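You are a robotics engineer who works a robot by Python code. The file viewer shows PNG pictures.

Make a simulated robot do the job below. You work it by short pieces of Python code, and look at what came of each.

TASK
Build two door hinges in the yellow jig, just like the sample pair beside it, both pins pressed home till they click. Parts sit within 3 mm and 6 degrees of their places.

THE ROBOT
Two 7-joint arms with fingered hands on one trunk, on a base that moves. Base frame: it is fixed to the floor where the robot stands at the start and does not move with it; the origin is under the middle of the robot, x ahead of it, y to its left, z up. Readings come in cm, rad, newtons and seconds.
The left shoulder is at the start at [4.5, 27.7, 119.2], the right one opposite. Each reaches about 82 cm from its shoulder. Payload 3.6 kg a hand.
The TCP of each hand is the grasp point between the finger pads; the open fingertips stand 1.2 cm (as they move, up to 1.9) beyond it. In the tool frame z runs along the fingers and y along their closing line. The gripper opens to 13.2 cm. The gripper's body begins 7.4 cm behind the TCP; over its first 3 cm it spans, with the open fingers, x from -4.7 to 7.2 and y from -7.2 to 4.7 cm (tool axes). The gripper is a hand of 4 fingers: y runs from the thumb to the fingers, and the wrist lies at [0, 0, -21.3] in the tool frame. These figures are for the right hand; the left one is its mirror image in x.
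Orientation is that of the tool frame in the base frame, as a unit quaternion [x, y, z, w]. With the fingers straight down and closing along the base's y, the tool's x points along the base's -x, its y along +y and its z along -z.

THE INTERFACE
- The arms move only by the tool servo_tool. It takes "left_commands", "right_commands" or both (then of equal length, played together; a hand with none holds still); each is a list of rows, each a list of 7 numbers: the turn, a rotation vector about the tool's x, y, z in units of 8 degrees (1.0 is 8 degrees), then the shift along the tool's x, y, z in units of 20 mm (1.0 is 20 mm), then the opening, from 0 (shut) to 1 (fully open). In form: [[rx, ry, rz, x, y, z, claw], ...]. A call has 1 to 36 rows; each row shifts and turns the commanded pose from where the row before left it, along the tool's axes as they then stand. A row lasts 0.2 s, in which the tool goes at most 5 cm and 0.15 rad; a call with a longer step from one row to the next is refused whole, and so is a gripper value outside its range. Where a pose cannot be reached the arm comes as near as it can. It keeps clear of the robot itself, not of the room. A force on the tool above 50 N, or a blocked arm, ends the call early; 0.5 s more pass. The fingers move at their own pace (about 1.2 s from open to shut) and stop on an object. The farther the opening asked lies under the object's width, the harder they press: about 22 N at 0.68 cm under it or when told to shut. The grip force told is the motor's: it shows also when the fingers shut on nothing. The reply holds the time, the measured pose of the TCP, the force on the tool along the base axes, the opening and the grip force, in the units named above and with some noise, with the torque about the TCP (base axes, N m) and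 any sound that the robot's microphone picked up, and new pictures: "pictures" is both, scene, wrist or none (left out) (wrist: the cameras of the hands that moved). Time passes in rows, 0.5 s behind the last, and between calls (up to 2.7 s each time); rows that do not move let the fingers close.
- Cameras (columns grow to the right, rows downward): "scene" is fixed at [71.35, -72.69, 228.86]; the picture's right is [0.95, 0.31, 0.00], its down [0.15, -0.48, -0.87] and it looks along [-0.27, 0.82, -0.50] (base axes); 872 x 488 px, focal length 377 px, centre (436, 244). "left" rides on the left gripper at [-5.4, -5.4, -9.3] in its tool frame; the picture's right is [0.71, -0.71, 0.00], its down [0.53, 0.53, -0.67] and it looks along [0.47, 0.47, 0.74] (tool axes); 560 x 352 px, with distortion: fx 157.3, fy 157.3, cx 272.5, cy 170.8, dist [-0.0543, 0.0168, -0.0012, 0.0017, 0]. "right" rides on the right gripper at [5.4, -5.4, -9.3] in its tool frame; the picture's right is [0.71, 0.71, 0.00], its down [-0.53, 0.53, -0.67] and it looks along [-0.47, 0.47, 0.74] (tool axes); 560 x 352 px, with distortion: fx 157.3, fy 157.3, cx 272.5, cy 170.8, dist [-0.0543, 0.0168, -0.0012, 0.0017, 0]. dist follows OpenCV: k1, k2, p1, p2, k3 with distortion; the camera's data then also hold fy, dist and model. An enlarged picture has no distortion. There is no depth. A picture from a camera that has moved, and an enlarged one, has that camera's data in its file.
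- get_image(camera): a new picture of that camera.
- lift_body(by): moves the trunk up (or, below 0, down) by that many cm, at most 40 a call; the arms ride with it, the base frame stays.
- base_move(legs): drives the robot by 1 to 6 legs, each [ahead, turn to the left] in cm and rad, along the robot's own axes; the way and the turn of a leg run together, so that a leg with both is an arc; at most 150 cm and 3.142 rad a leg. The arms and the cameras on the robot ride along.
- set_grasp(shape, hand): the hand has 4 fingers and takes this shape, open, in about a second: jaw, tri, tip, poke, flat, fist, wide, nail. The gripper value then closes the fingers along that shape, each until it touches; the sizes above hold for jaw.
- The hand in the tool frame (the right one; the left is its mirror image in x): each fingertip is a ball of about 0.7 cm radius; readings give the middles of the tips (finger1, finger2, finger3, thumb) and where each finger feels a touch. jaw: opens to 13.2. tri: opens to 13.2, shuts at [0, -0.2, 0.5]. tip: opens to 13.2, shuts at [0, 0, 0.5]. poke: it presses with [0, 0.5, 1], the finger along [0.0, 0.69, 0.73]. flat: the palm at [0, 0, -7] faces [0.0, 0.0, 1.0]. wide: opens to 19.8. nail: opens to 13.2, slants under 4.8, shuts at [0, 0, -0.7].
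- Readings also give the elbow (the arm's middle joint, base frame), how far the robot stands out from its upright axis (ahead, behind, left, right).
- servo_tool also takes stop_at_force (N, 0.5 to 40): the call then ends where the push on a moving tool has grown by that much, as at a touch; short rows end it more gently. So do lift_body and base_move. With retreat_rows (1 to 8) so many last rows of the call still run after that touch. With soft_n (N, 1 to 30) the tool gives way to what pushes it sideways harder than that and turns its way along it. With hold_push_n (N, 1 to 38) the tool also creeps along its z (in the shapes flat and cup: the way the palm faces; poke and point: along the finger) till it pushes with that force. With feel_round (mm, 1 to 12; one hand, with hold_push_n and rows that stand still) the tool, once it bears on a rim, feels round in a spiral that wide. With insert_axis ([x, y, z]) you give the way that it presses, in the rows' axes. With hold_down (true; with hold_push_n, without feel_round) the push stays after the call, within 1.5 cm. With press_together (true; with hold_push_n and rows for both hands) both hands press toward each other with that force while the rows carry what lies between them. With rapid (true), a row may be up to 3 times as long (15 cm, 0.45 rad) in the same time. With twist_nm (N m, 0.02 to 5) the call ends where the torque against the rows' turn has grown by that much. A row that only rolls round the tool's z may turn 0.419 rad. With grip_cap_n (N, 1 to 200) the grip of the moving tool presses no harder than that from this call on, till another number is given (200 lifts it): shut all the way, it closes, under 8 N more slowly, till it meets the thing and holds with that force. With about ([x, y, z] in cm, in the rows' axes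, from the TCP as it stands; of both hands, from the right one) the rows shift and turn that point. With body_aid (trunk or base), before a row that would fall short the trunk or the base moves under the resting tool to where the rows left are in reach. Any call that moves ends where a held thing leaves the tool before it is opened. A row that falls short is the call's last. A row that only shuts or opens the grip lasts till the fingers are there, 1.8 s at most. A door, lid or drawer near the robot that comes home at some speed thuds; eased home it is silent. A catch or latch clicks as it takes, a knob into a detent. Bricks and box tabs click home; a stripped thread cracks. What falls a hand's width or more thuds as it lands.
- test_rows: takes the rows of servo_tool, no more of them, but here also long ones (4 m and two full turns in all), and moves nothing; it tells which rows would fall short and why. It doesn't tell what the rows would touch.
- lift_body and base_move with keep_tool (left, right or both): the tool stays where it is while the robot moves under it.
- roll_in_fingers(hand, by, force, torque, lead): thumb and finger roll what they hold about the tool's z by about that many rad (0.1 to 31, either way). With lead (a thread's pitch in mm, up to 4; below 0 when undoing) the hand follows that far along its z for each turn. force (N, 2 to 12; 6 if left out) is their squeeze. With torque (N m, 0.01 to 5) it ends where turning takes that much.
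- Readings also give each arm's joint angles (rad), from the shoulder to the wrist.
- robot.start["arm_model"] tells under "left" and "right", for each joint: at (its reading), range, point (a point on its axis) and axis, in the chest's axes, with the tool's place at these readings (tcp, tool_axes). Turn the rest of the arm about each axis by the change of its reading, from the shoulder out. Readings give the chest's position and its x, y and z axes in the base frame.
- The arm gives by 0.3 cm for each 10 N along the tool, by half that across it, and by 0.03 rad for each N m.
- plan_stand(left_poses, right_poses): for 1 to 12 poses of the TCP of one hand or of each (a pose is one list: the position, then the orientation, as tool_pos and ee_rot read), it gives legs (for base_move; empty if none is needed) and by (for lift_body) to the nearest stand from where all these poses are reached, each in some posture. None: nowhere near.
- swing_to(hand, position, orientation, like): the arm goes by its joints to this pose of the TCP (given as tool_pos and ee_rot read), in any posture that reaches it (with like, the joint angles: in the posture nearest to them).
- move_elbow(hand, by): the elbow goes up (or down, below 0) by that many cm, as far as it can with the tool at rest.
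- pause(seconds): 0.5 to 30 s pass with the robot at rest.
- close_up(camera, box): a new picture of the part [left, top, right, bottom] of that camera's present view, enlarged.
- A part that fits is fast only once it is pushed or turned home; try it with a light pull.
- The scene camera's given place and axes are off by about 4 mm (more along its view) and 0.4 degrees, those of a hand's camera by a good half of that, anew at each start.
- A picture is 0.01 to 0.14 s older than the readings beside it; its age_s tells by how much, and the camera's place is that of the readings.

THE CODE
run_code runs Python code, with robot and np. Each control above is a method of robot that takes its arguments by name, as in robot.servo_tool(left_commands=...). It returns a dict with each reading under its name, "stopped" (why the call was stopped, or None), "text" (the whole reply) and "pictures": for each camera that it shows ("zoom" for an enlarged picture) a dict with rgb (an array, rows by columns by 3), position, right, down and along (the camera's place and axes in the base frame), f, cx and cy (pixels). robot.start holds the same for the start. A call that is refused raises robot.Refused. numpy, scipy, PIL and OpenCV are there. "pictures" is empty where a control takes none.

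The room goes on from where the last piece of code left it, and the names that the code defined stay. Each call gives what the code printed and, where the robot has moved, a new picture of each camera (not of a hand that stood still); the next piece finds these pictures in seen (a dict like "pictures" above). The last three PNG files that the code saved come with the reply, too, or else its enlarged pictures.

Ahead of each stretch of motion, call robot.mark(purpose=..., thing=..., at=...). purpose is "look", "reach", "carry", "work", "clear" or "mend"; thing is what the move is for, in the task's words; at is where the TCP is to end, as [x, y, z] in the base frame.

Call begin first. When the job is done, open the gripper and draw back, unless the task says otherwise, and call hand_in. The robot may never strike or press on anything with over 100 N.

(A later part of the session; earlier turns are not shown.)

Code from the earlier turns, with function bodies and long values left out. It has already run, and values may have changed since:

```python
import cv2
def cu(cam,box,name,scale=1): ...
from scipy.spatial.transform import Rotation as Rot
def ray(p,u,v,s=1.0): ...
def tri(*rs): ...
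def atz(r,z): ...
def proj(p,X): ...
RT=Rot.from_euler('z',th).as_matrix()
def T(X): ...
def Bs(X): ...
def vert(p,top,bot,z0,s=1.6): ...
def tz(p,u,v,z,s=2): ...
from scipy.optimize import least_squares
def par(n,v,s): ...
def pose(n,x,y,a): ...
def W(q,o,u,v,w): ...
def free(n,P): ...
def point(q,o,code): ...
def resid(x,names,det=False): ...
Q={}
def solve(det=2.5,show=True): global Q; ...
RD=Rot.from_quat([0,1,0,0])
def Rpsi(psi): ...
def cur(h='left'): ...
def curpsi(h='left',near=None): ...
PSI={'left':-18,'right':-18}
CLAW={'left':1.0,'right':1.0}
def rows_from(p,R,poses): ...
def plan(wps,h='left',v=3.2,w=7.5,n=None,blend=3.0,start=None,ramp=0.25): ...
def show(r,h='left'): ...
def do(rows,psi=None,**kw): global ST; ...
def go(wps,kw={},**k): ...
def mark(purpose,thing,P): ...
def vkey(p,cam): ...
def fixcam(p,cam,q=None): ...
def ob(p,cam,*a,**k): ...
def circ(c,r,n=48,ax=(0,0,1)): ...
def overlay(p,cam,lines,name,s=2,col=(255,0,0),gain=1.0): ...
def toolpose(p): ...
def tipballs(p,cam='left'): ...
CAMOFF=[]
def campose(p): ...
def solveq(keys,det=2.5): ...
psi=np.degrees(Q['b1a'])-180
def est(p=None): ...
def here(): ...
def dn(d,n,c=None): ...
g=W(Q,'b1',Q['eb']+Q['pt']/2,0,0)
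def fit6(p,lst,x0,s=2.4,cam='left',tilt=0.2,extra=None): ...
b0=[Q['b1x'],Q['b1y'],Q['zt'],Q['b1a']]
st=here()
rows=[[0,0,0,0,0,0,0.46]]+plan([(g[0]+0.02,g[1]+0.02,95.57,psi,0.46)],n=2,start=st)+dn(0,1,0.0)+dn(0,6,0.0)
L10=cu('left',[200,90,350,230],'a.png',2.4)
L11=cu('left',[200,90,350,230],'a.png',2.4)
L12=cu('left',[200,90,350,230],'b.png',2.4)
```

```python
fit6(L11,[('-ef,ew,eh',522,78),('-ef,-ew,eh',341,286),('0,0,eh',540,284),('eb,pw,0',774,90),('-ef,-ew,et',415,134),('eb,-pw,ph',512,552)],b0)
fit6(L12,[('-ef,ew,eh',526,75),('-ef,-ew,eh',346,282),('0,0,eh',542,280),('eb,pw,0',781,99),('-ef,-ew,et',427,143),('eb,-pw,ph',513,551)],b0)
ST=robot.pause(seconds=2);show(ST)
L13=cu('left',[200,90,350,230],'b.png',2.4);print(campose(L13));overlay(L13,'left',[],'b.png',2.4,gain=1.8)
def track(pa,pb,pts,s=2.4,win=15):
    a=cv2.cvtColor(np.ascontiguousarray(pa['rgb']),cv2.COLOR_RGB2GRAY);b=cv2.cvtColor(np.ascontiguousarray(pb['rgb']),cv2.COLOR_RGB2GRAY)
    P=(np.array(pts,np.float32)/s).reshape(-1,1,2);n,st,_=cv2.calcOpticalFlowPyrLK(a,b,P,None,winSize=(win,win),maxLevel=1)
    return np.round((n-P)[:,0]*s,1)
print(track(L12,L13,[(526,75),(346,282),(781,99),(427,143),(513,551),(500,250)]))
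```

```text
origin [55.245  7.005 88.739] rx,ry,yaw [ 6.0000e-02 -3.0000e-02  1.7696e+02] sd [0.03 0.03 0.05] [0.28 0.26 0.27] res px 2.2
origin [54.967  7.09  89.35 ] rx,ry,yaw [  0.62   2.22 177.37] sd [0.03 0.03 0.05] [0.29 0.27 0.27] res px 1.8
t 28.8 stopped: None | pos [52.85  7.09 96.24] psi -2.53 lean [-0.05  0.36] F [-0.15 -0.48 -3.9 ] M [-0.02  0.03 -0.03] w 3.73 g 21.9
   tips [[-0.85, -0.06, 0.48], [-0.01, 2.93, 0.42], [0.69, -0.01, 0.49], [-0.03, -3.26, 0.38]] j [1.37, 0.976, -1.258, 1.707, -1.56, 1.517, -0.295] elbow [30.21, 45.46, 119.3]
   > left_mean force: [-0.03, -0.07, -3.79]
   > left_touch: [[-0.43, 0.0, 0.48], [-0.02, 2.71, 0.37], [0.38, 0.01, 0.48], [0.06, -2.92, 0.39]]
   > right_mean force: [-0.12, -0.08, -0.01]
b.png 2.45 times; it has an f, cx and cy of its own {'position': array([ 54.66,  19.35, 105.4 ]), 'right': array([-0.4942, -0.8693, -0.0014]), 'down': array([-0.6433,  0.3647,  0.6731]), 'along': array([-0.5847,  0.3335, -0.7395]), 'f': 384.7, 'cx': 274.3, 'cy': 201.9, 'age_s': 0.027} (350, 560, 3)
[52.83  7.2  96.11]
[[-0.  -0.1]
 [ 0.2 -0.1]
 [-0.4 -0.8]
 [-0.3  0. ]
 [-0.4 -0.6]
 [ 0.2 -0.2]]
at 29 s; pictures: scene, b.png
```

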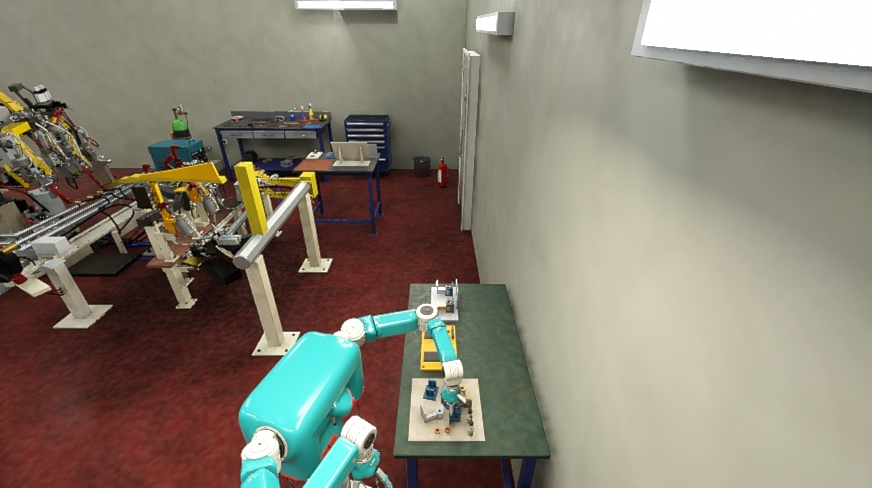

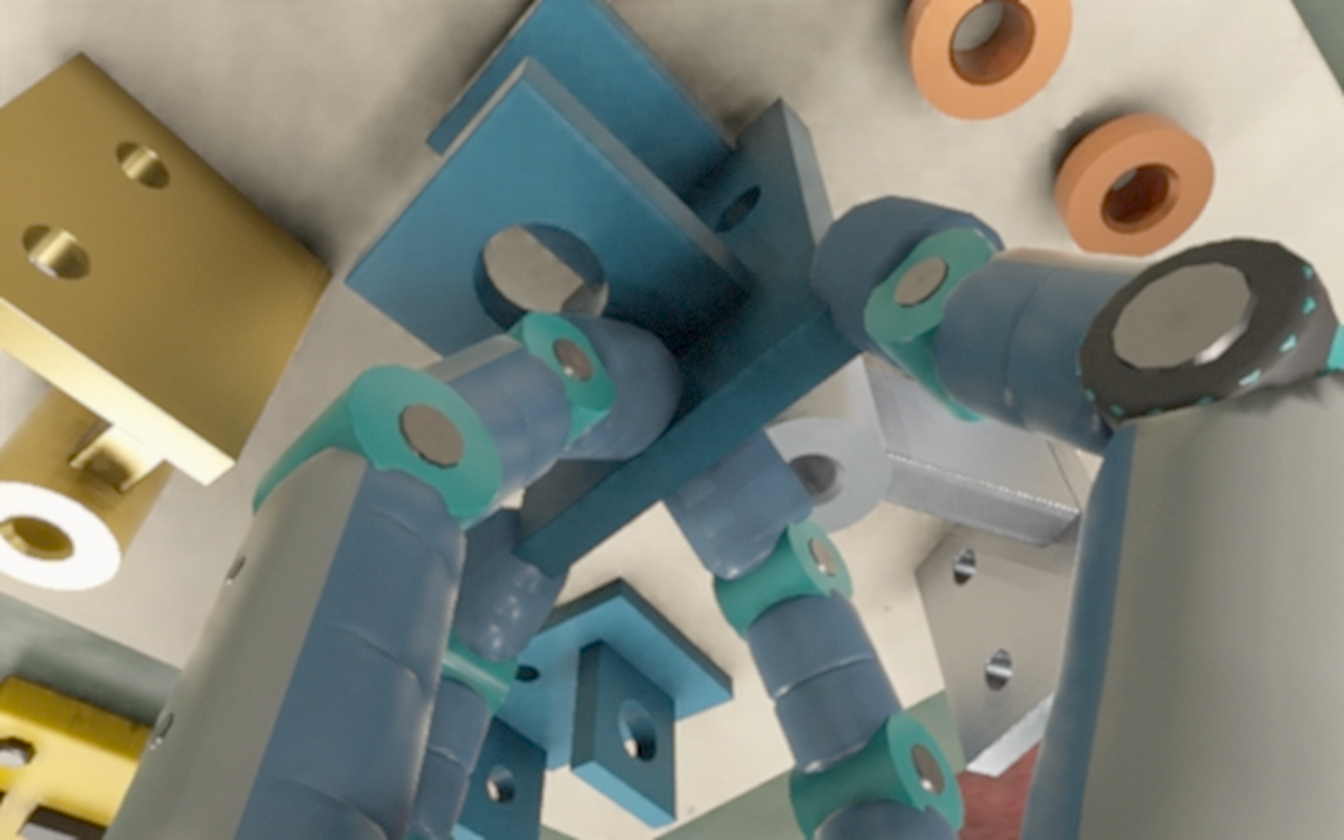

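```python
print(np.mean(CAMOFF,0),np.std(CAMOFF,0),len(CAMOFF))
PCT=np.array([-5.37,-5.37,-9.30])
al=np.array([0.4726,0.4726,0.7438]);al/=np.linalg.norm(al);ri=np.array([1,-1,0])/2**.5;RCT=np.stack([ri,np.cross(al,ri),al],1)
RTr=Rot.from_matrix(RT)
def tool(p=None):
    """left tool pose in bench axes, from the camera's place (less noisy than the TCP reading)"""
    p=p or robot.get_image(camera='left')['pictures']['left']
    P,Rm=toolpose(p);return P@RT,RTr.inv()*Rot.from_matrix(Rm)
def Rk(psi,tx=0,ty=0): return Rot.from_rotvec(np.radians([tx,ty,0]))*Rot.from_euler('z',np.radians(psi))*RD
def key(P,R,near):
    z=R.apply([0,0,1]);ax=np.cross([0,0,-1],z);n=np.linalg.norm(ax);t=ax/max(n,1e-12)*np.arctan2(n,-z[2])
    a=np.degrees((Rot.from_rotvec(-t)*R*RD.inv()).as_rotvec()[2]);a+=360*np.round((near-a)/360)
    return np.array([*P,a,CLAW['left'],*np.degrees(t[:2])])
def now(): return key(*tool(),PSI['left'])
def plan(wps,v=3.0,w=7.0,n=None,blend=3.0,start=None,ramp=0.25):
    k0=now() if start is None else np.array(list(start)+[0]*(7-len(start)),float)
    K=[k0]+[np.array(list(x)+[0]*(7-len(x)),float) for x in wps]
    cost=lambda d:max(np.linalg.norm(d[:3])/v,np.linalg.norm(d[[3,5,6]])/w,1e-6)
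    pts=[K[0]]
    for i in range(1,len(K)-1):
        a,b=K[i-1]-K[i],K[i+1]-K[i]
        fa=min(0.45,blend/max(np.linalg.norm(a[:3]),1e-6));fb=min(0.45,blend/max(np.linalg.norm(b[:3]),1e-6))
        for t in np.linspace(0,1,12): pts.append(K[i]+(1-t)**2*fa*a+t*t*fb*b)
    pts.append(K[-1]);pts=np.array(pts)
    S=np.r_[0,np.cumsum([cost(d) for d in np.diff(pts,axis=0)])]
    if n is None: n=int(min(36,max(2,np.ceil(S[-1]/(1-ramp*0.6))+1)))
    tt=(np.arange(n)+0.5)/n; vel=np.minimum(1,np.minimum(tt,1-tt)/(ramp*0.6)+0.1); ss=np.cumsum(vel)/vel.sum()*S[-1]
    out=[]
    for s_ in ss:
        k=np.array([np.interp(s_,S,pts[:,j]) for j in range(7)]);out.append((k[:3],Rk(k[3],k[5],k[6]),k[4]))
    return rows_from(k0[:3],Rk(k0[3],k0[5],k0[6]),out)
def do(rows,psi=None,**kw):
    global ST
    ST=robot.servo_tool(left_commands=rows,**kw);CLAW['left']=rows[-1][6]
    if psi is not None: PSI['left']=psi
    show(ST);print('   now',np.round(now(),2));return ST
def inhand(p,x):
    P,R=tool(p);Ro=Rot.from_rotvec([x[3],x[4],0])*Rot.from_euler('z',x[5]);return R.inv().apply(x[:3]-P),R.inv()*Ro
def keyfor(H,O,a,near,tilt=(0,0)):
    R=Rot.from_rotvec(np.radians([*tilt,0]))*Rot.from_euler('z',a)*H[1].inv();return key(np.array(O)-R.apply(H[0]),R,near)
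x,_=fit6(L13,[('-ef,ew,eh',526,75),('-ef,-ew,eh',346,282),('0,0,eh',542,280),('eb,pw,0',781,99),('-ef,-ew,et',427,143),('eb,-pw,ph',513,551)],b0)
H=inhand(L13,x);k=keyfor(H,W(Q,'j',1.8,Q['sp'],2.7),Q['ja'],180);print(H[0],k)
k0=now();print(k0)
wps=[(k0[0],k0[1],104,k0[3],0,k0[5],k0[6]),(k[0]-0.5,k[1]-4,103,k[3],0,k[5],k[6]),k]
rows=plan(wps,v=2.4,w=7.2,ramp=0.18);print(len(rows),np.abs(np.array(rows)).max(0),robot.test_rows(left_commands=rows)['text'])
```

```text
[-5.37583217 -5.3254937  -9.29002427] [0.07842436 0.08056748 0.10036381] 10
origin [54.983  7.094 89.339] rx,ry,yaw [  0.61   2.21 177.38] sd [0.03 0.03 0.05] [0.29 0.27 0.27] res px 1.8
[-2.20631341 -0.08716414  6.80196302] [ 54.73382875  54.41819947  98.93662937 179.49301285   0.
   0.21420504   2.02292657]
[52.80512574  7.24086165 96.14891951 -2.545349    0.          0.32342124
  0.19102997]
35 [0.00846654 0.0084605  0.83937119 0.7964638  0.98633106 1.11752436
 0.        ] every row is in reach
left fingertips at the last pose, as now bent (base frame): [[34.8, 68.3, 98.4], [36.4, 65.7, 98.5], [36.2, 68.8, 98.4], [34.6, 71.7, 98.5]]
at 29 s; pictures: scene
```

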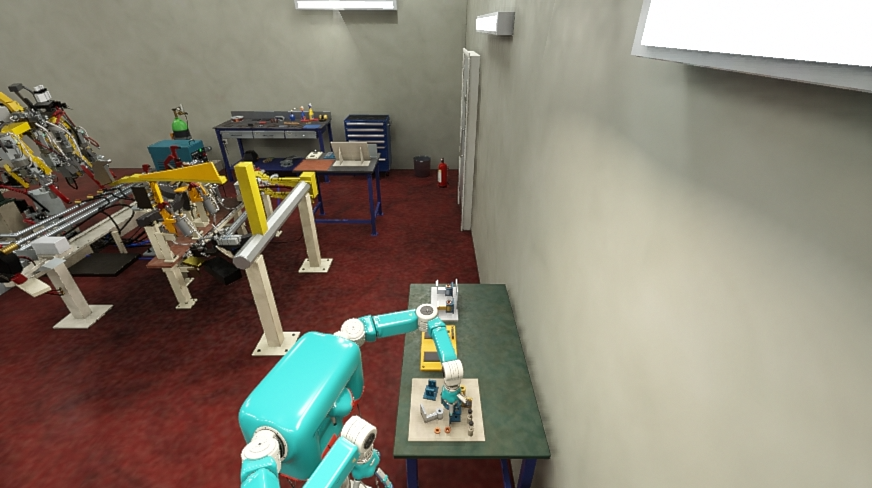

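```python
mark('carry','hinge bracket (upright one)',(k[0],k[1],96.3))
do(rows,k[3])
L14=cu('left',[200,70,350,210],'a.png',2.4);overlay(L14,'left',[],'a.png',2.4,gain=1.5)
S14=cu('scene',[432,315,470,345],'b.png',1.6)
L14b=cu('left',[400,40,560,260],'c.png',2.4)
```

```text
t 36.3 stopped: None | pos [55.02 54.45 98.84] psi 178.87 lean [-2.18  0.13] F [ 0.45 -0.57 -3.4 ] M [ 0.02 -0.08 -0.02] w 3.74 g 21.1
   tips [[-0.85, -0.06, 0.48], [-0.01, 2.93, 0.42], [0.69, -0.01, 0.49], [-0.03, -3.24, 0.38]] j [1.077, 1.772, -1.346, 1.26, -1.232, 1.396, 1.574] elbow [9.87, 57.99, 125.64]
   > left_touch: [[-0.48, 0.06, 0.47], [-0.02, 2.7, 0.33], [0.36, 0.04, 0.53], [0.02, -2.87, 0.42]]
   > left joints allow a turn about the tool's z of: [4.538, -1.396]
   now [5.5000e+01 5.4340e+01 9.8840e+01 1.7891e+02 0.0000e+00 1.1000e-01
 2.1400e+00]
a.png 2.44 times; it has an f, cx and cy of its own {'position': array([ 29.25,  72.31, 108.34]), 'right': array([ 0.4715,  0.8814, -0.0255]), 'down': array([ 0.6795, -0.3447,  0.6477]), 'along': array([ 0.5621, -0.3228, -0.7616]), 'f': 383.4, 'cx': 274.3, 'cy': 252.6, 'age_s': 0.045} (350, 560, 3)
b.png 16.00 times; it has an f, cx and cy of its own {'position': array([ 71.35, -72.69, 228.86]), 'right': array([0.9514, 0.3078, 0.    ]), 'down': array([ 0.1541, -0.4762, -0.8657]), 'along': array([-0.2665,  0.8237, -0.5005]), 'f': 6027.5, 'cx': 196.0, 'cy': -1132.0, 'age_s': 0.039} (488, 872, 3)
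c.png 1.53 times; it has an f, cx and cy of its own {'position': array([ 29.25,  72.31, 108.34]), 'right': array([ 0.4715,  0.8814, -0.0255]), 'down': array([ 0.6795, -0.3447,  0.6477]), 'along': array([ 0.5621, -0.3228, -0.7616]), 'f': 240.7, 'cx': 46.6, 'cy': 207.7, 'age_s': 0.045} (350, 560, 3)
at 36 s; pictures: scene, left, a.png, b.png, c.png
```

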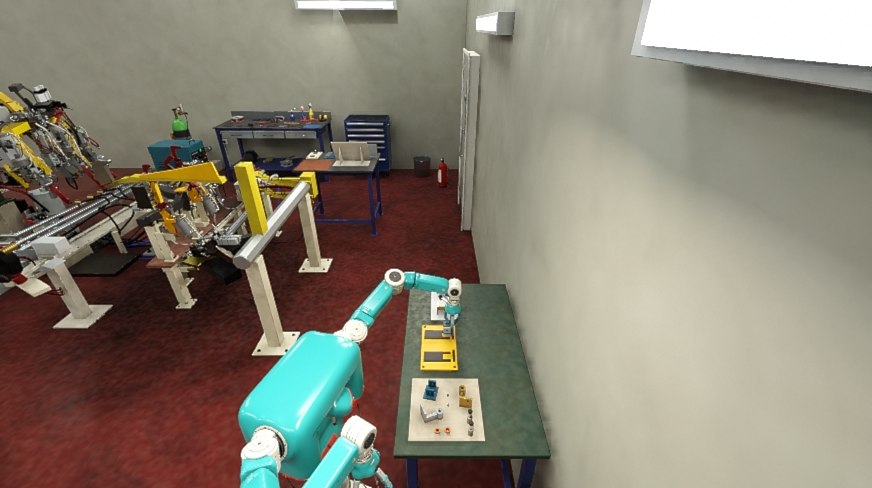

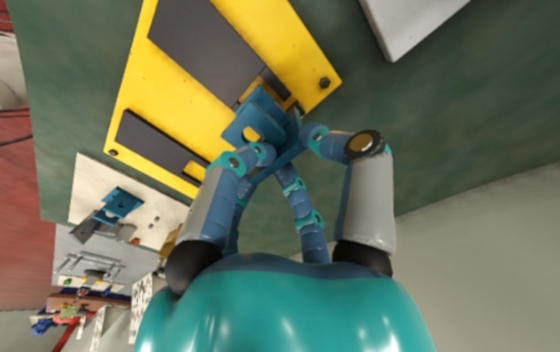

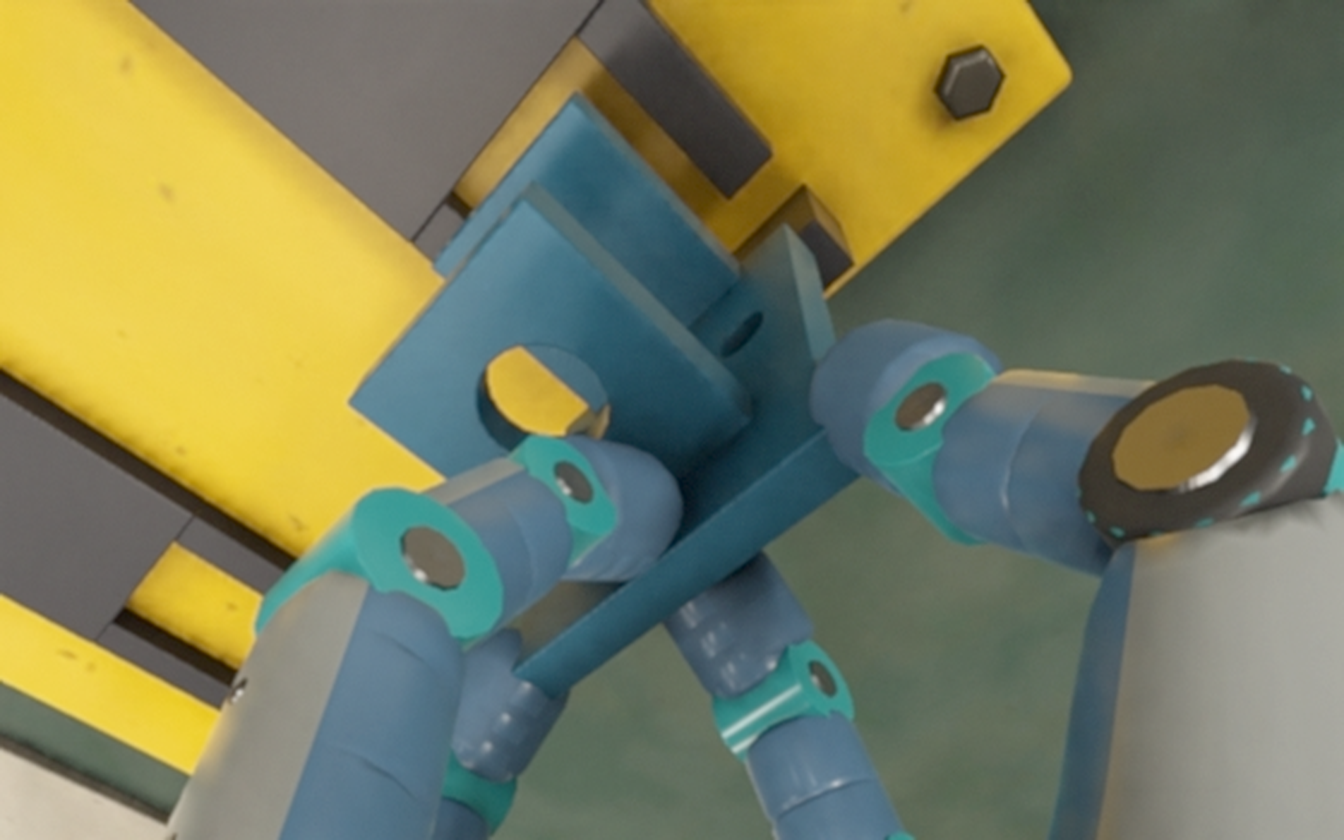

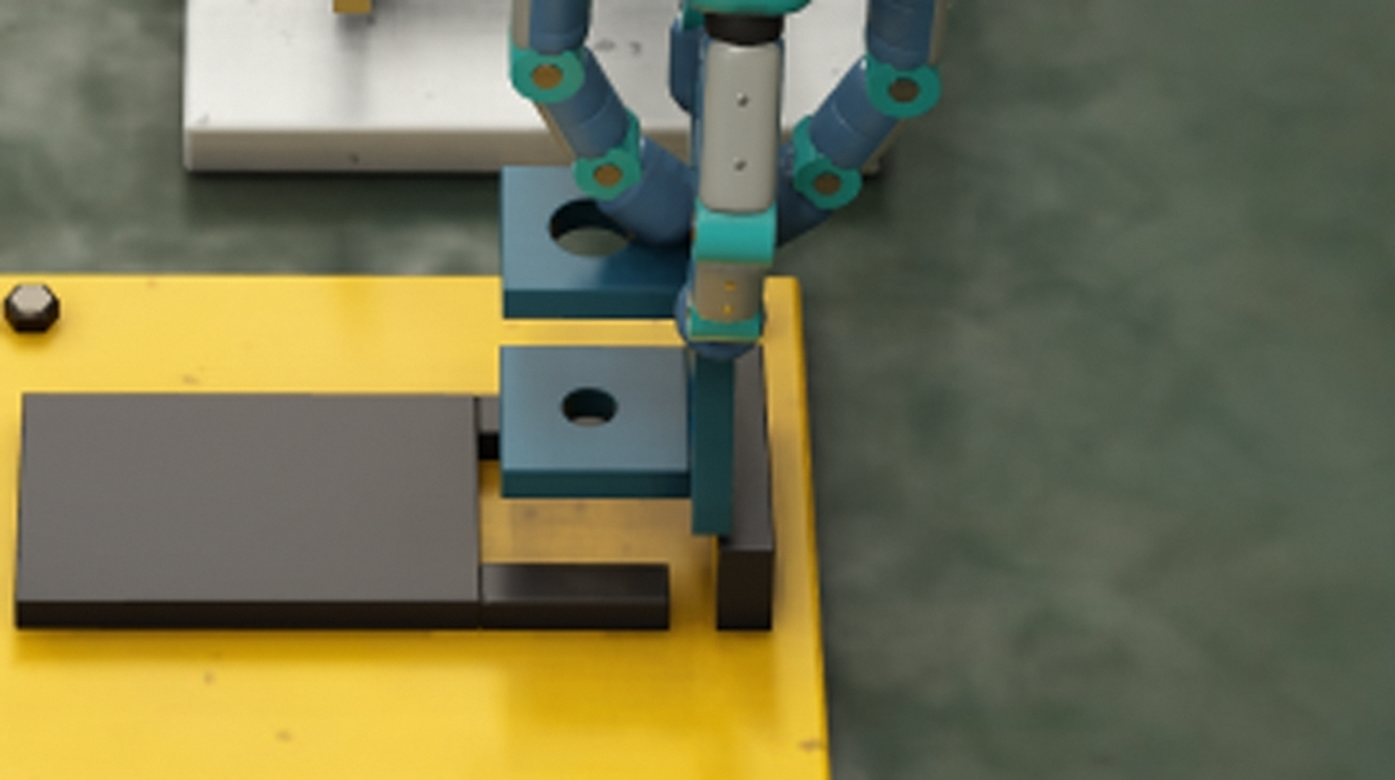

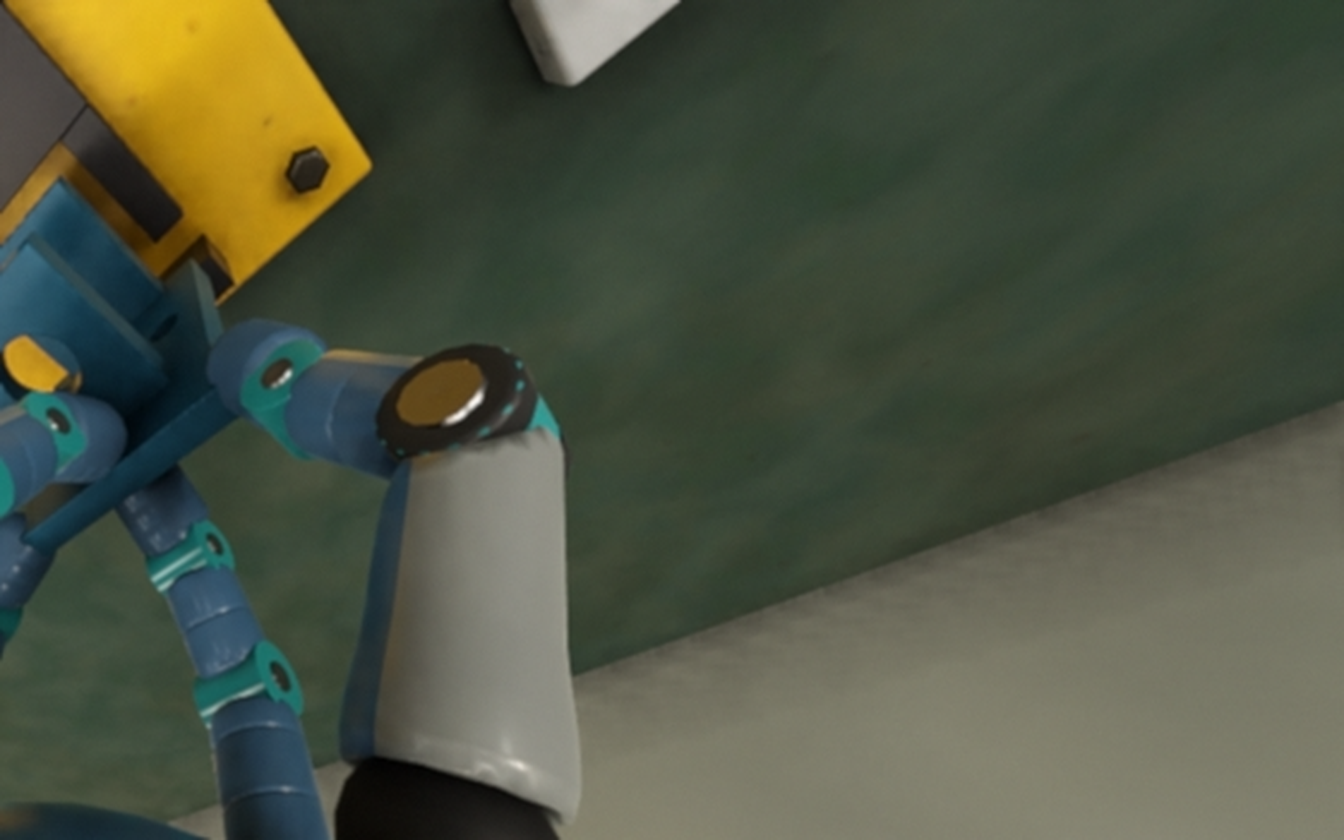

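```python
np.set_printoptions(suppress=True,linewidth=200)
ob(L14,'left',2.4,'j',[('0,sp+railin,padh',577,37),('raill,sp+railin,padh',730,198),('raill,sp+padw,padh',773,157),('0,sp-padw,padh',412,241),('0,sp-railin,padh',451,193),('stopx,sp+stopw,0',806,184),('stopx+stopt,sp+stopw,stoph',854,263),('0,padw,padh',194,515),('0,railin,padh',174,541),('0,-railin,padh',114,619),('0,-padw,padh',96,640)])
ob(S14,'scene',1.6,'j',[('-padl,sp+padw,padh',23,393),('-padl,sp-padw,padh',16,601),('-padl,sp-padw,0',16,628),('0,sp+padw,padh',475,396),('0,sp-padw,padh',481,601),('raill,sp-padw,padh',669,603),('raill,sp-padw,0',668,629),('raill,sp-railin,padh',668,564),('stopx,sp-stopw,0',717,629),('stopx+stopt,sp-stopw,0',771,629),('stopx+stopt,sp-stopw,stoph',773,550),('stopx,sp-stopw,stoph',719,550)])
solveq(['left','z','j','pad','rail','stop','sp','v'])
def fitm(views,x0,tilt=0.2,extra=None,quiet=False):
    V=[(fixcam(p,cam),s,np.array([eval(e,{},dict(Q)) for e,u,v in lst],float),np.array([(u,v) for e,u,v in lst],float),sg) for p,cam,s,sg,lst in views]
    def pts(x,M): return Rot.from_rotvec([x[3],x[4],0]).apply(Rot.from_euler('z',x[5]).apply(M))+x[:3]
    def f(x):
        r=[]
        for pp,s,M,uv,sg in V: r+=list(((proj(pp,Bs(pts(x,M)))*s-uv)/sg).ravel())
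        r+=[x[3]/tilt,x[4]/tilt]
        if extra: r+=extra(x)
        return r
    r=least_squares(f,[*x0[:3],0,0,x0[3]]);sd=np.sqrt(np.diag(np.linalg.inv(r.jac.T@r.jac)))
    print('origin',np.round(r.x[:3],3),'rx,ry,yaw',np.round(np.degrees(r.x[3:]),2),'sd',np.round(sd[:3],2),np.round(np.degrees(sd[3:]),2),'\n  res',np.round(r.fun,1))
    return r.x
vl=(L14,'left',2.4,2,[('-ef,ew,eh',528,198),('-ef,-ew,eh',349,404),('0,0,eh',543,402),('eb,pw,0',786,224),('-ef,-ew,et',433,267),('eb,-pw,ph',513,671),('-ef,ew,0',578,91),('eb+pt,-pw,ph',554,698)])
vs=(S14,'scene',1.6,2,[('-ef,ew,eh',500,167),('-ef,-ew,eh',503,289),('-ef,-ew,eh-et',503,318),('-ef,ew,et',499,346),('-ef,-ew,et',502,470),('-ef,-ew,0',502,497),('0,0,et',589,407),('eb,-pw,0',693,534),('eb+pt,-pw,0',731,534)])
x0=[*W(Q,'j',1.8,Q['sp'],2.7),0];print(x0,np.degrees(Q['ja']))
fitm([vl],x0);x=fitm([vl,vs],x0)
```

```text
left b2 eb,ew,eh [2.1 2.3]
leftt0=-0.193 leftr0=-0.000 leftt1=-0.211 leftr1=0.001 leftt2=0.141 leftr2=0.001 padh=0.697 padl=9.304 padw=2.953 railin=1.831 raill=3.750 stopx=4.731 stopt=1.070 stoph=2.098 stopw=2.934 sp=14.985 zt=88.756 zj=89.478 jx=50.314 jy=39.667 ja=-0.010 v0_0=-0.003 v0_1=0.004 v0_2=-0.002 v1_0=-0.021 v1_1=-0.073 v1_2=0.066 v2_0=-0.058 v2_1=-0.029 v2_2=-0.040 v3_0=0.005 v3_1=-0.006 v3_2=-0.085 v4_0=0.028 v4_1=0.053 v4_2=0.009 v5_0=0.011 v5_1=0.085 v5_2=0.011 v6_0=0.023 v6_1=-0.005 v6_2=-0.015 v7_0=0.011 v7_1=-0.022 v7_2=0.027
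[np.float64(52.26157091953243), np.float64(54.6335960428939), np.float64(92.17782755257997), 0] -0.5663152571979376
origin [52.624 54.471 92.106] rx,ry,yaw [ 0.29 -0.65 -1.03] sd [0.02 0.02 0.04] [0.25 0.24 0.24] 
  res [-0.7  0.2  0.9 -1.5  0.3  0.6 -0.4 -0.1  0.1 -0.1  0.1  0.4 -0.2 -0.1 -0.1  0.6  0.  -0.1]
origin [52.633 54.454 92.076] rx,ry,yaw [ 0.26 -0.64 -1.01] sd [0.01 0.02 0.01] [0.22 0.16 0.18] 
  res [-0.6  0.5  1.3 -1.4  0.5  0.6 -0.7  0.1  0.3  0.2  0.3  0.1 -0.3  0.4  0.   0.3  0.2  0.7 -0.6  0.9 -0.6 -0.   0.6  0.  -0.2 -0.1 -0.2 -0.3 -0.6  0.2 -0.4 -0.9 -0.6 -0.9  0.  -0.1]
at 36 s; pictures: none, as the robot has not moved
```

```python
H=inhand(L14,x)
k1=keyfor(H,W(Q,'j',1.80,Q['sp'],2.35),Q['ja'],180);k2=keyfor(H,W(Q,'j',1.82,Q['sp'],1.0),Q['ja'],180);print(k1,k2)
do(plan([k1],n=2)+plan([k2],n=4,start=k1,ramp=0.1),180,stop_at_force=4)
L15=cu('left',[225,75,325,155],'a.png',2.4);overlay(L15,'left',[],'a.png',2.4,gain=1.4)
S15=cu('scene',[432,315,470,345],'b.png',1.6)
```

```text
[ 54.70814952  54.57145474  98.56479414 179.3440879    0.          -0.17626064   2.77600554] [ 54.72814855  54.57125706  97.21479414 179.3440879    0.          -0.17626064   2.77600554]
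t 37.9 stopped: None | pos [54.78 54.57 97.23] psi 179.90 lean [-2.66  0.07] F [ 0.13 -0.88 -4.2 ] M [-0.   -0.01  0.02] w 3.74 g 22.2
   tips [[-0.85, -0.06, 0.48], [-0.01, 2.93, 0.42], [0.69, -0.01, 0.49], [-0.03, -3.24, 0.38]] j [1.045, 1.763, -1.358, 1.262, -1.222, 1.36, 1.581] elbow [10.06, 58.12, 124.63]
   > left_touch: [[-0.37, 0.04, 0.57], [0.02, 2.71, 0.36], [0.38, 0.03, 0.5], [-0.04, -2.87, 0.47]]
   > left joints allow a turn about the tool's z of: [4.538, -1.396]
   now [ 54.7   54.61  97.2  179.74   0.     0.16   2.55]
a.png 4.27 times; it has an f, cx and cy of its own {'position': array([ 28.89,  72.39, 106.74]), 'right': array([ 0.4585,  0.8882, -0.0297]), 'down': array([ 0.6891, -0.3342,  0.6429]), 'along': array([ 0.5611, -0.3153, -0.7653]), 'f': 671.0, 'cx': 269.7, 'cy': 417.4, 'age_s': 0.029} (350, 560, 3)
b.png 16.00 times; it has an f, cx and cy of its own {'position': array([ 71.35, -72.69, 228.86]), 'right': array([0.9514, 0.3078, 0.    ]), 'down': array([ 0.1541, -0.4762, -0.8657]), 'along': array([-0.2665,  0.8237, -0.5005]), 'f': 6027.5, 'cx': 196.0, 'cy': -1132.0, 'age_s': 0.022} (488, 872, 3)
at 38 s; pictures: scene, left, a.png, b.png
```

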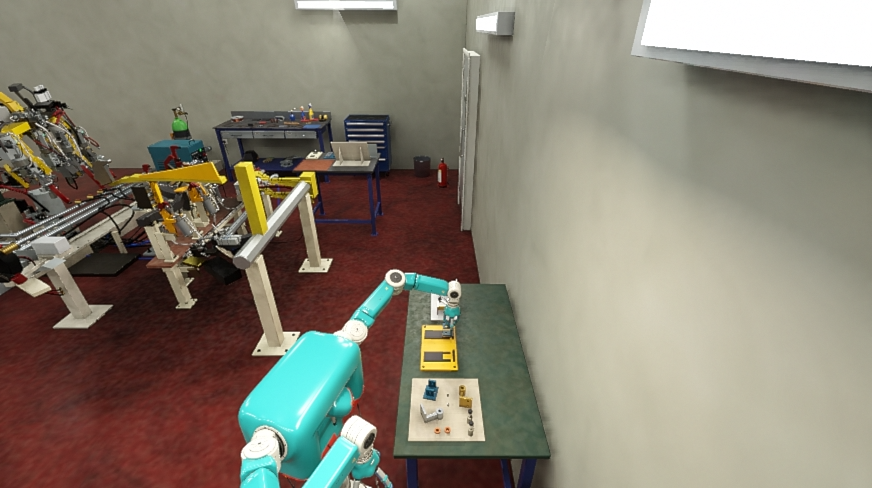

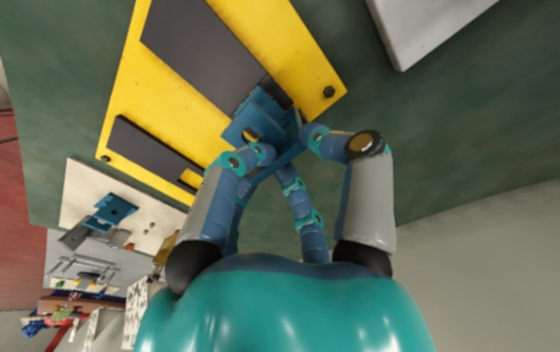

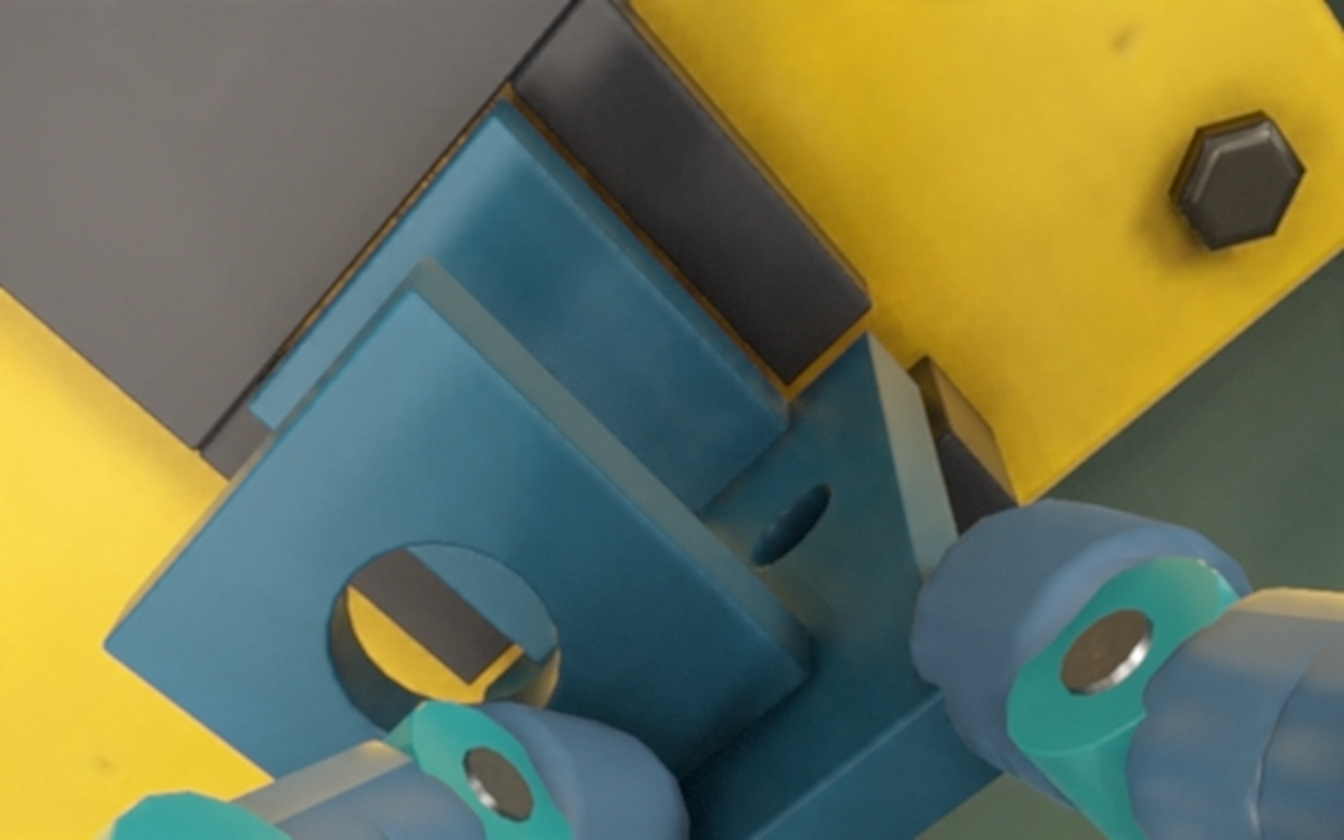

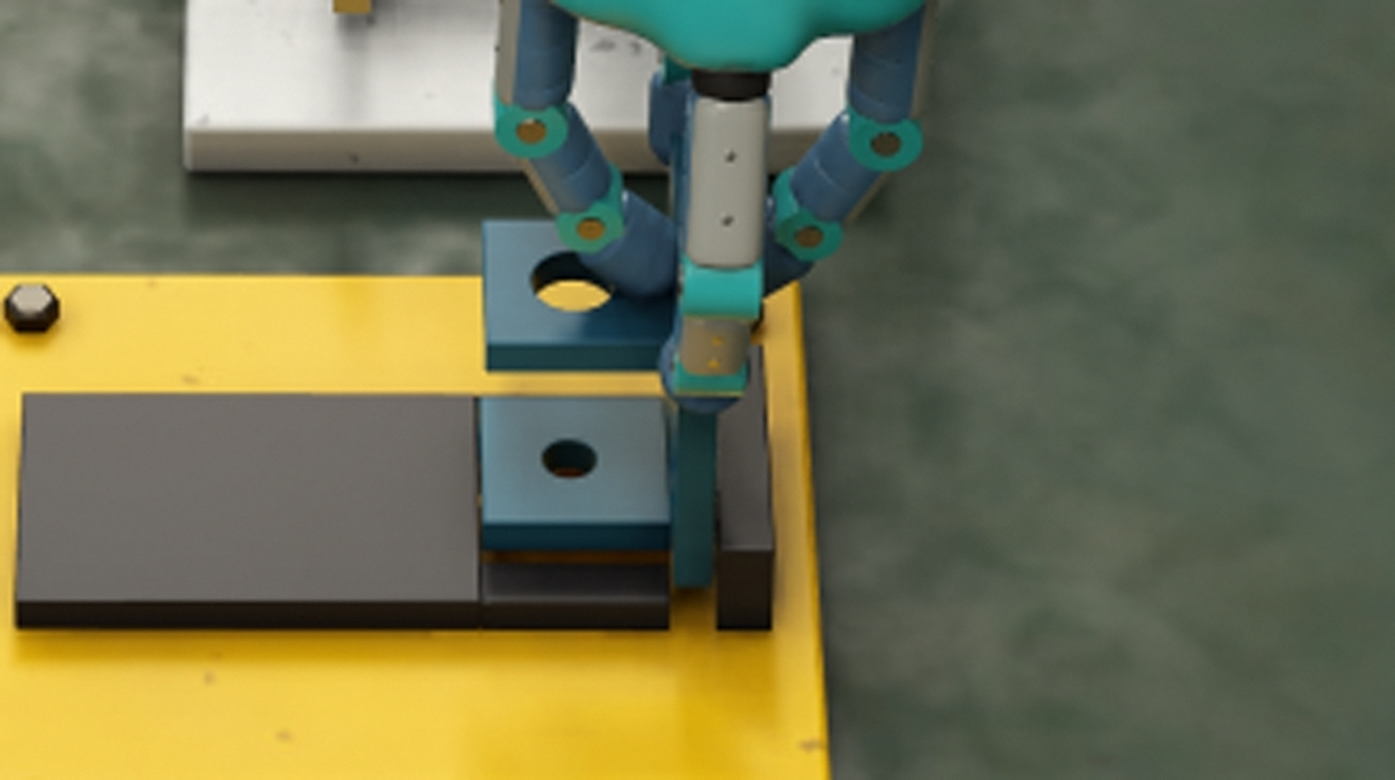

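```python
ob(L15,'left',2.4,'j',[('0,sp+railin,padh',509,82),('raill,sp+railin,padh',787,386),('raill,sp+padw,padh',872,303),('0,sp-padw,padh',198,451),('stopx,sp+stopw,0',927,355),('raill,sp-padw,padh',469,685)],2.5)
solveq(['z','j','pad','rail','stop','sp'])
vl=(L15,'left',2.4,2,[('-ef,ew,eh',413,288),('-ef,-ew,eh',104,647),('0,0,eh',444,645),('eb,pw,0',867,332),('-ef,-ew,et',249,405),('-ef,ew,0',503,97)])
vs=(S15,'scene',1.6,2,[('-ef,ew,eh',482,220),('-ef,-ew,eh',486,342),('-ef,-ew,eh-et',486,370),('-ef,-ew,et',483,522),('-ef,-ew,0',483,549),('0,0,et',569,458),('eb,-pw,0',674,587),('eb+pt,-pw,0',712,587)])
x=fitm([vl,vs],x0);print(W(Q,'j',1.83,Q['sp'],0))
H=inhand(L15,x);k3=keyfor(H,W(Q,'j',1.83,Q['sp'],0.8),Q['ja'],180);k4=keyfor(H,W(Q,'j',1.83,Q['sp'],-0.25),Q['ja'],180);print(now(),k3)
do(plan([k3],n=1)+plan([k4],n=7,start=k3,ramp=0.05),180,stop_at_force=5)
L16=cu('left',[225,75,325,155],'a.png',2.4);overlay(L16,'left',[],'a.png',2.4,gain=1.4)
S16=cu('scene',[432,315,470,345],'b.png',1.6)
```

```text
left b2 eb,ew,eh [2.1 2.3]
padh=0.696 padl=9.309 padw=2.959 railin=1.840 raill=3.748 stopx=4.728 stopt=1.073 stoph=2.097 stopw=2.938 sp=14.995 zt=88.754 zj=89.476 jx=50.309 jy=39.685 ja=-0.010
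origin [52.234 54.689 90.487] rx,ry,yaw [ 0.36 -0.02 -0.24] sd [0.01 0.01 0.01] [0.14 0.12 0.15] 
  res [ 0.4  0.1  0.6 -1.4  0.1  1.3 -0.1 -0.4  0.1  1.  -0.3  0.4 -0.1  0.9 -0.4  1.3 -0.6  0.8 -0.1 -0.  -0.3 -0.4 -0.8  0.6 -0.8 -1.6 -1.1 -1.6  0.  -0. ]
[52.28149116 54.66177907 89.47601381]
[ 54.69564883  54.61377174  97.19644324 179.74012142   0.           0.155982     2.55335402] [ 54.74523555  54.61549266  96.98548026 179.42440085   0.          -0.18913296   2.57019409]
t 40.4 stopped: stopped in row 8 (left hand): the force on the tool changed by as much as was asked; the commanded pose now lies on the row's line, as far along as the tool got | pos [54.67 54.58 96.29] psi 179.10 lean [-2.73 -0.36] F [ 1.23  0.86 -0.4 ] M [ 0.06 -0.08 -0.03] w 3.74 g 21.8
   tips [[-0.85, -0.06, 0.48], [-0.01, 2.93, 0.42], [0.69, -0.01, 0.49], [-0.03, -3.24, 0.38]] j [1.025, 1.752, -1.363, 1.253, -1.208, 1.335, 1.564] elbow [10.07, 57.96, 124.82]
   > left_touch: [[-0.45, 0.01, 0.44], [-0.02, 2.76, 0.47], [0.36, 0.02, 0.47], [0.0, -2.88, 0.4]]
   > left joints allow a turn about the tool's z of: [4.538, -1.396]
   > stopped in row 8 (left hand): the force on the tool changed by as much as was asked; the commanded pose now lies on the row's line, as far along as the tool got
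   now [ 54.58  54.57  96.2  179.24   0.    -0.31   2.64]
a.png 4.27 times; it has an f, cx and cy of its own {'position': array([ 28.81,  72.45, 105.7 ]), 'right': array([ 0.4662,  0.8839, -0.0368]), 'down': array([ 0.6855, -0.3345,  0.6466]), 'along': array([ 0.5592, -0.3267, -0.7619]), 'f': 671.0, 'cx': 269.7, 'cy': 417.4, 'age_s': 0.02} (350, 560, 3)
b.png 16.00 times; it has an f, cx and cy of its own {'position': array([ 71.35, -72.69, 228.86]), 'right': array([0.9514, 0.3078, 0.    ]), 'down': array([ 0.1541, -0.4762, -0.8657]), 'along': array([-0.2665,  0.8237, -0.5005]), 'f': 6027.5, 'cx': 196.0, 'cy': -1132.0, 'age_s': 0.046} (488, 872, 3)
at 40 s; pictures: scene, left, a.png, b.png
```

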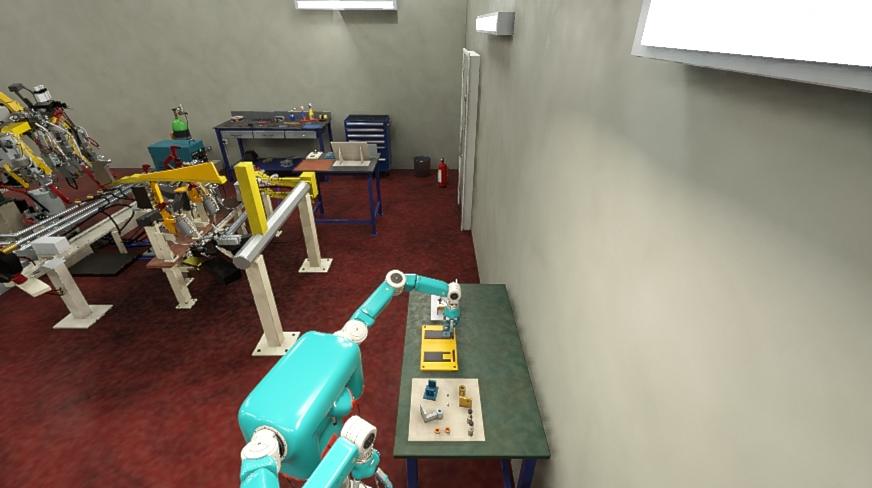

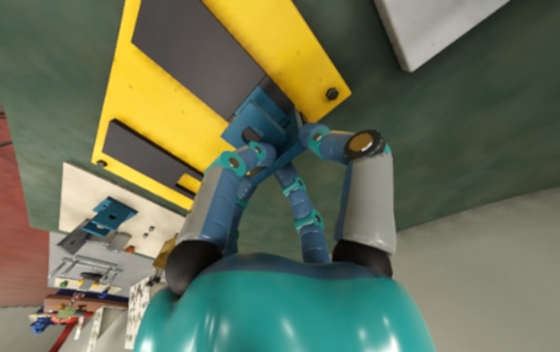

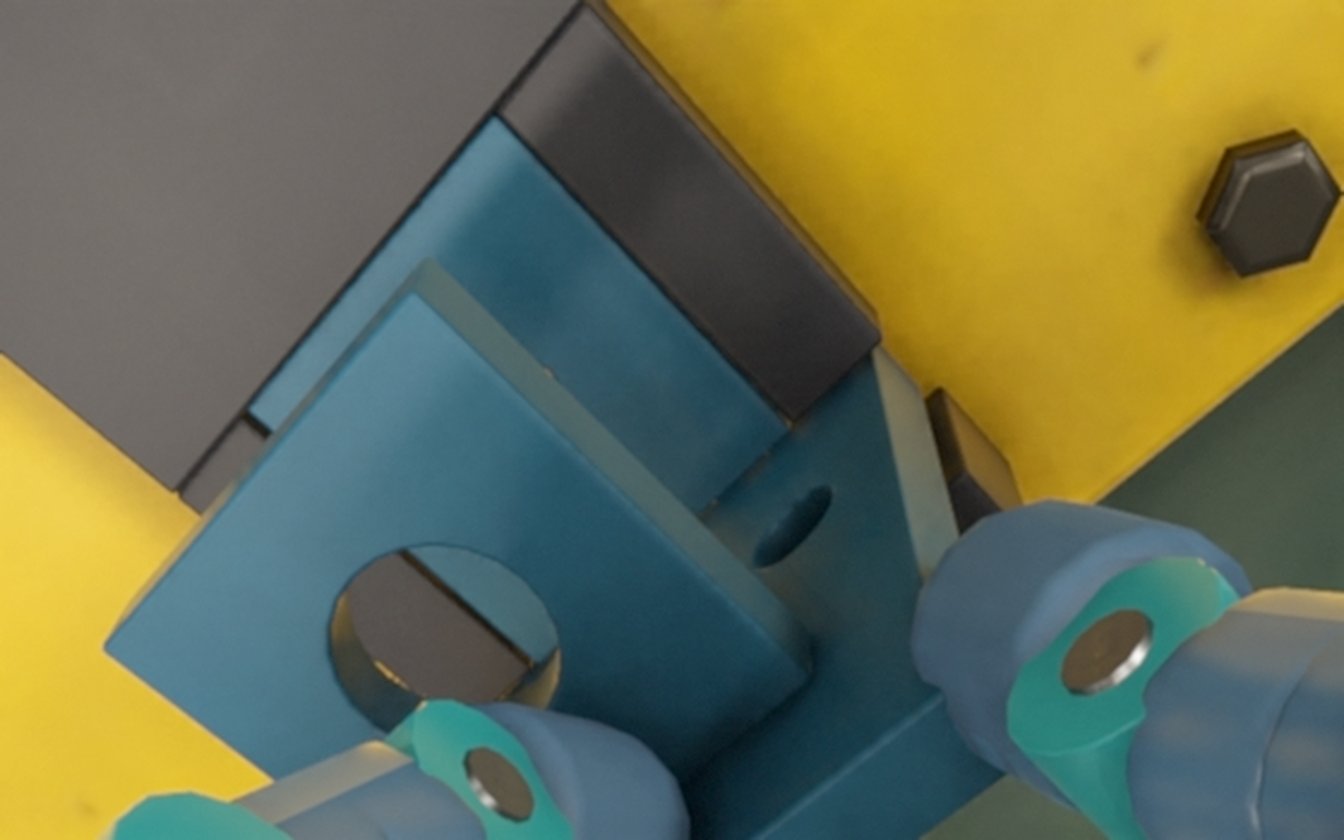

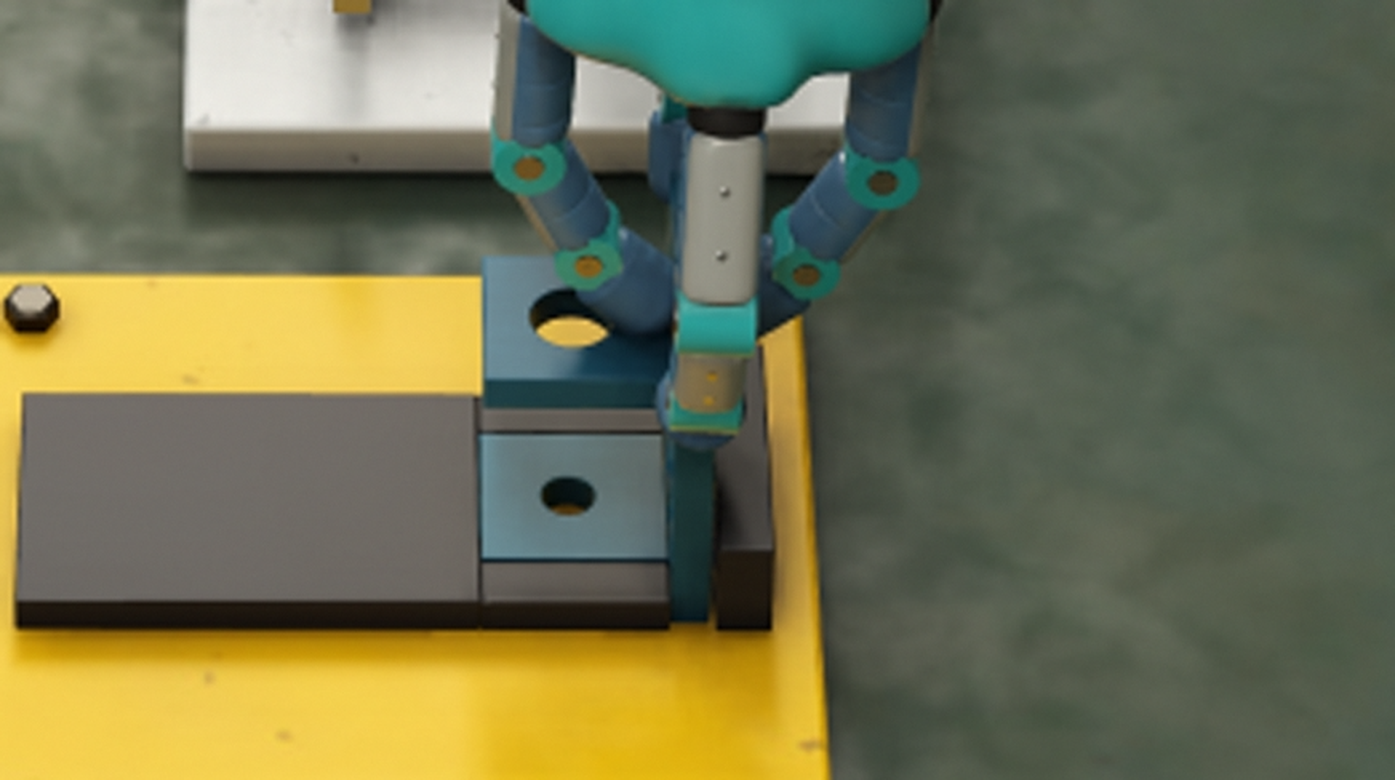

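```python
k0=now()
gs=W(Q,'s',-2.68,0,0);ps=np.degrees(Q['sa']);print(gs,ps)
mark('clear','hinge bracket (far nest)',(k0[0],k0[1],101))
rows=[[0,0,0,0,0,0,0.5]];CLAW['left']=0.5
do(rows+dn(0,1)+plan([(k0[0],k0[1],99.0,k0[3],0.5,k0[5],k0[6])],n=3,start=(*k0[:4],0.5,*k0[5:]),ramp=0.3),179)
L17=cu('left',[200,70,350,210],'a.png',2.4);overlay(L17,'left',[],'a.png',2.4,gain=1.4)
k0=now()
mark('reach','silver leaf',(gs[0],gs[1],91.7))
go([(k0[0]-1,k0[1]-3,103,k0[3]-10,0.55),(gs[0],gs[1]+3,102,ps+8,0.68),(gs[0],gs[1],99.5,ps,0.68)],v=3.2,w=7.6,ramp=0.2)
L18=cu('left',[180,50,370,210],'b.png',2.4)
S18=cu('scene',[432,315,470,345],'c.png',1.6)
```

```text
[45.84055705  7.12863751 88.75438024] 21.781439074300238
t 42.6 stopped: None | pos [54.72 54.49 99.05] psi 179.10 lean [-2.73 -0.36] F [ 0.44 -0.25 -0.2 ] M [-0.01 -0.01 -0.03] w 6.62 g 0.0
   tips [[-3.93, 0.07, 0.58], [0.02, 4.05, 0.52], [3.93, 0.04, 0.43], [-0.02, -3.93, 0.51]] j [1.065, 1.773, -1.332, 1.248, -1.222, 1.41, 1.566] elbow [9.95, 58.08, 125.38]
   > left joints allow a turn about the tool's z of: [4.538, -1.396]
   now [ 54.78  54.42  98.98 179.22   0.5   -0.43   2.63]
a.png 2.44 times; it has an f, cx and cy of its own {'position': array([ 29.04,  72.39, 108.47]), 'right': array([ 0.4665,  0.8837, -0.038 ]), 'down': array([ 0.6849, -0.3336,  0.6479]), 'along': array([ 0.5598, -0.3282, -0.7608]), 'f': 383.4, 'cx': 274.3, 'cy': 252.6, 'age_s': 0.02} (350, 560, 3)
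t 48.0 stopped: None | pos [45.78  7.32 99.63] psi 21.84 lean [-0.11 -0.  ] F [0.25 0.13 0.8 ] M [-0.   -0.04  0.02] w 8.88 g 0.0
   tips [[-5.03, -0.01, 0.64], [-0.04, 5.05, 0.53], [5.12, -0.01, 0.52], [0.05, -5.09, 0.47]] j [1.381, 1.045, -1.18, 1.991, -1.508, 1.576, 0.354] elbow [28.83, 47.22, 120.3]
   > left joints allow a turn about the tool's z of: [3.316, -2.618]
   now [45.78  7.2  99.57 21.83  0.68 -0.03  0.19]
b.png 2.11 times; it has an f, cx and cy of its own {'position': array([ 48.93,  20.26, 108.85]), 'right': array([-0.0913, -0.9958,  0.0018]), 'down': array([-0.7387,  0.0689,  0.6705]), 'along': array([-0.6678,  0.0599, -0.7419]), 'f': 332.4, 'cx': 275.4, 'cy': 264.9, 'age_s': 0.048} (350, 560, 3)
c.png 16.00 times; it has an f, cx and cy of its own {'position': array([ 71.35, -72.69, 228.86]), 'right': array([0.9514, 0.3078, 0.    ]), 'down': array([ 0.1541, -0.4762, -0.8657]), 'along': array([-0.2665,  0.8237, -0.5005]), 'f': 6027.5, 'cx': 196.0, 'cy': -1132.0, 'age_s': 0.041} (488, 872, 3)
at 48 s; pictures: scene, left, a.png, b.png, c.png
```

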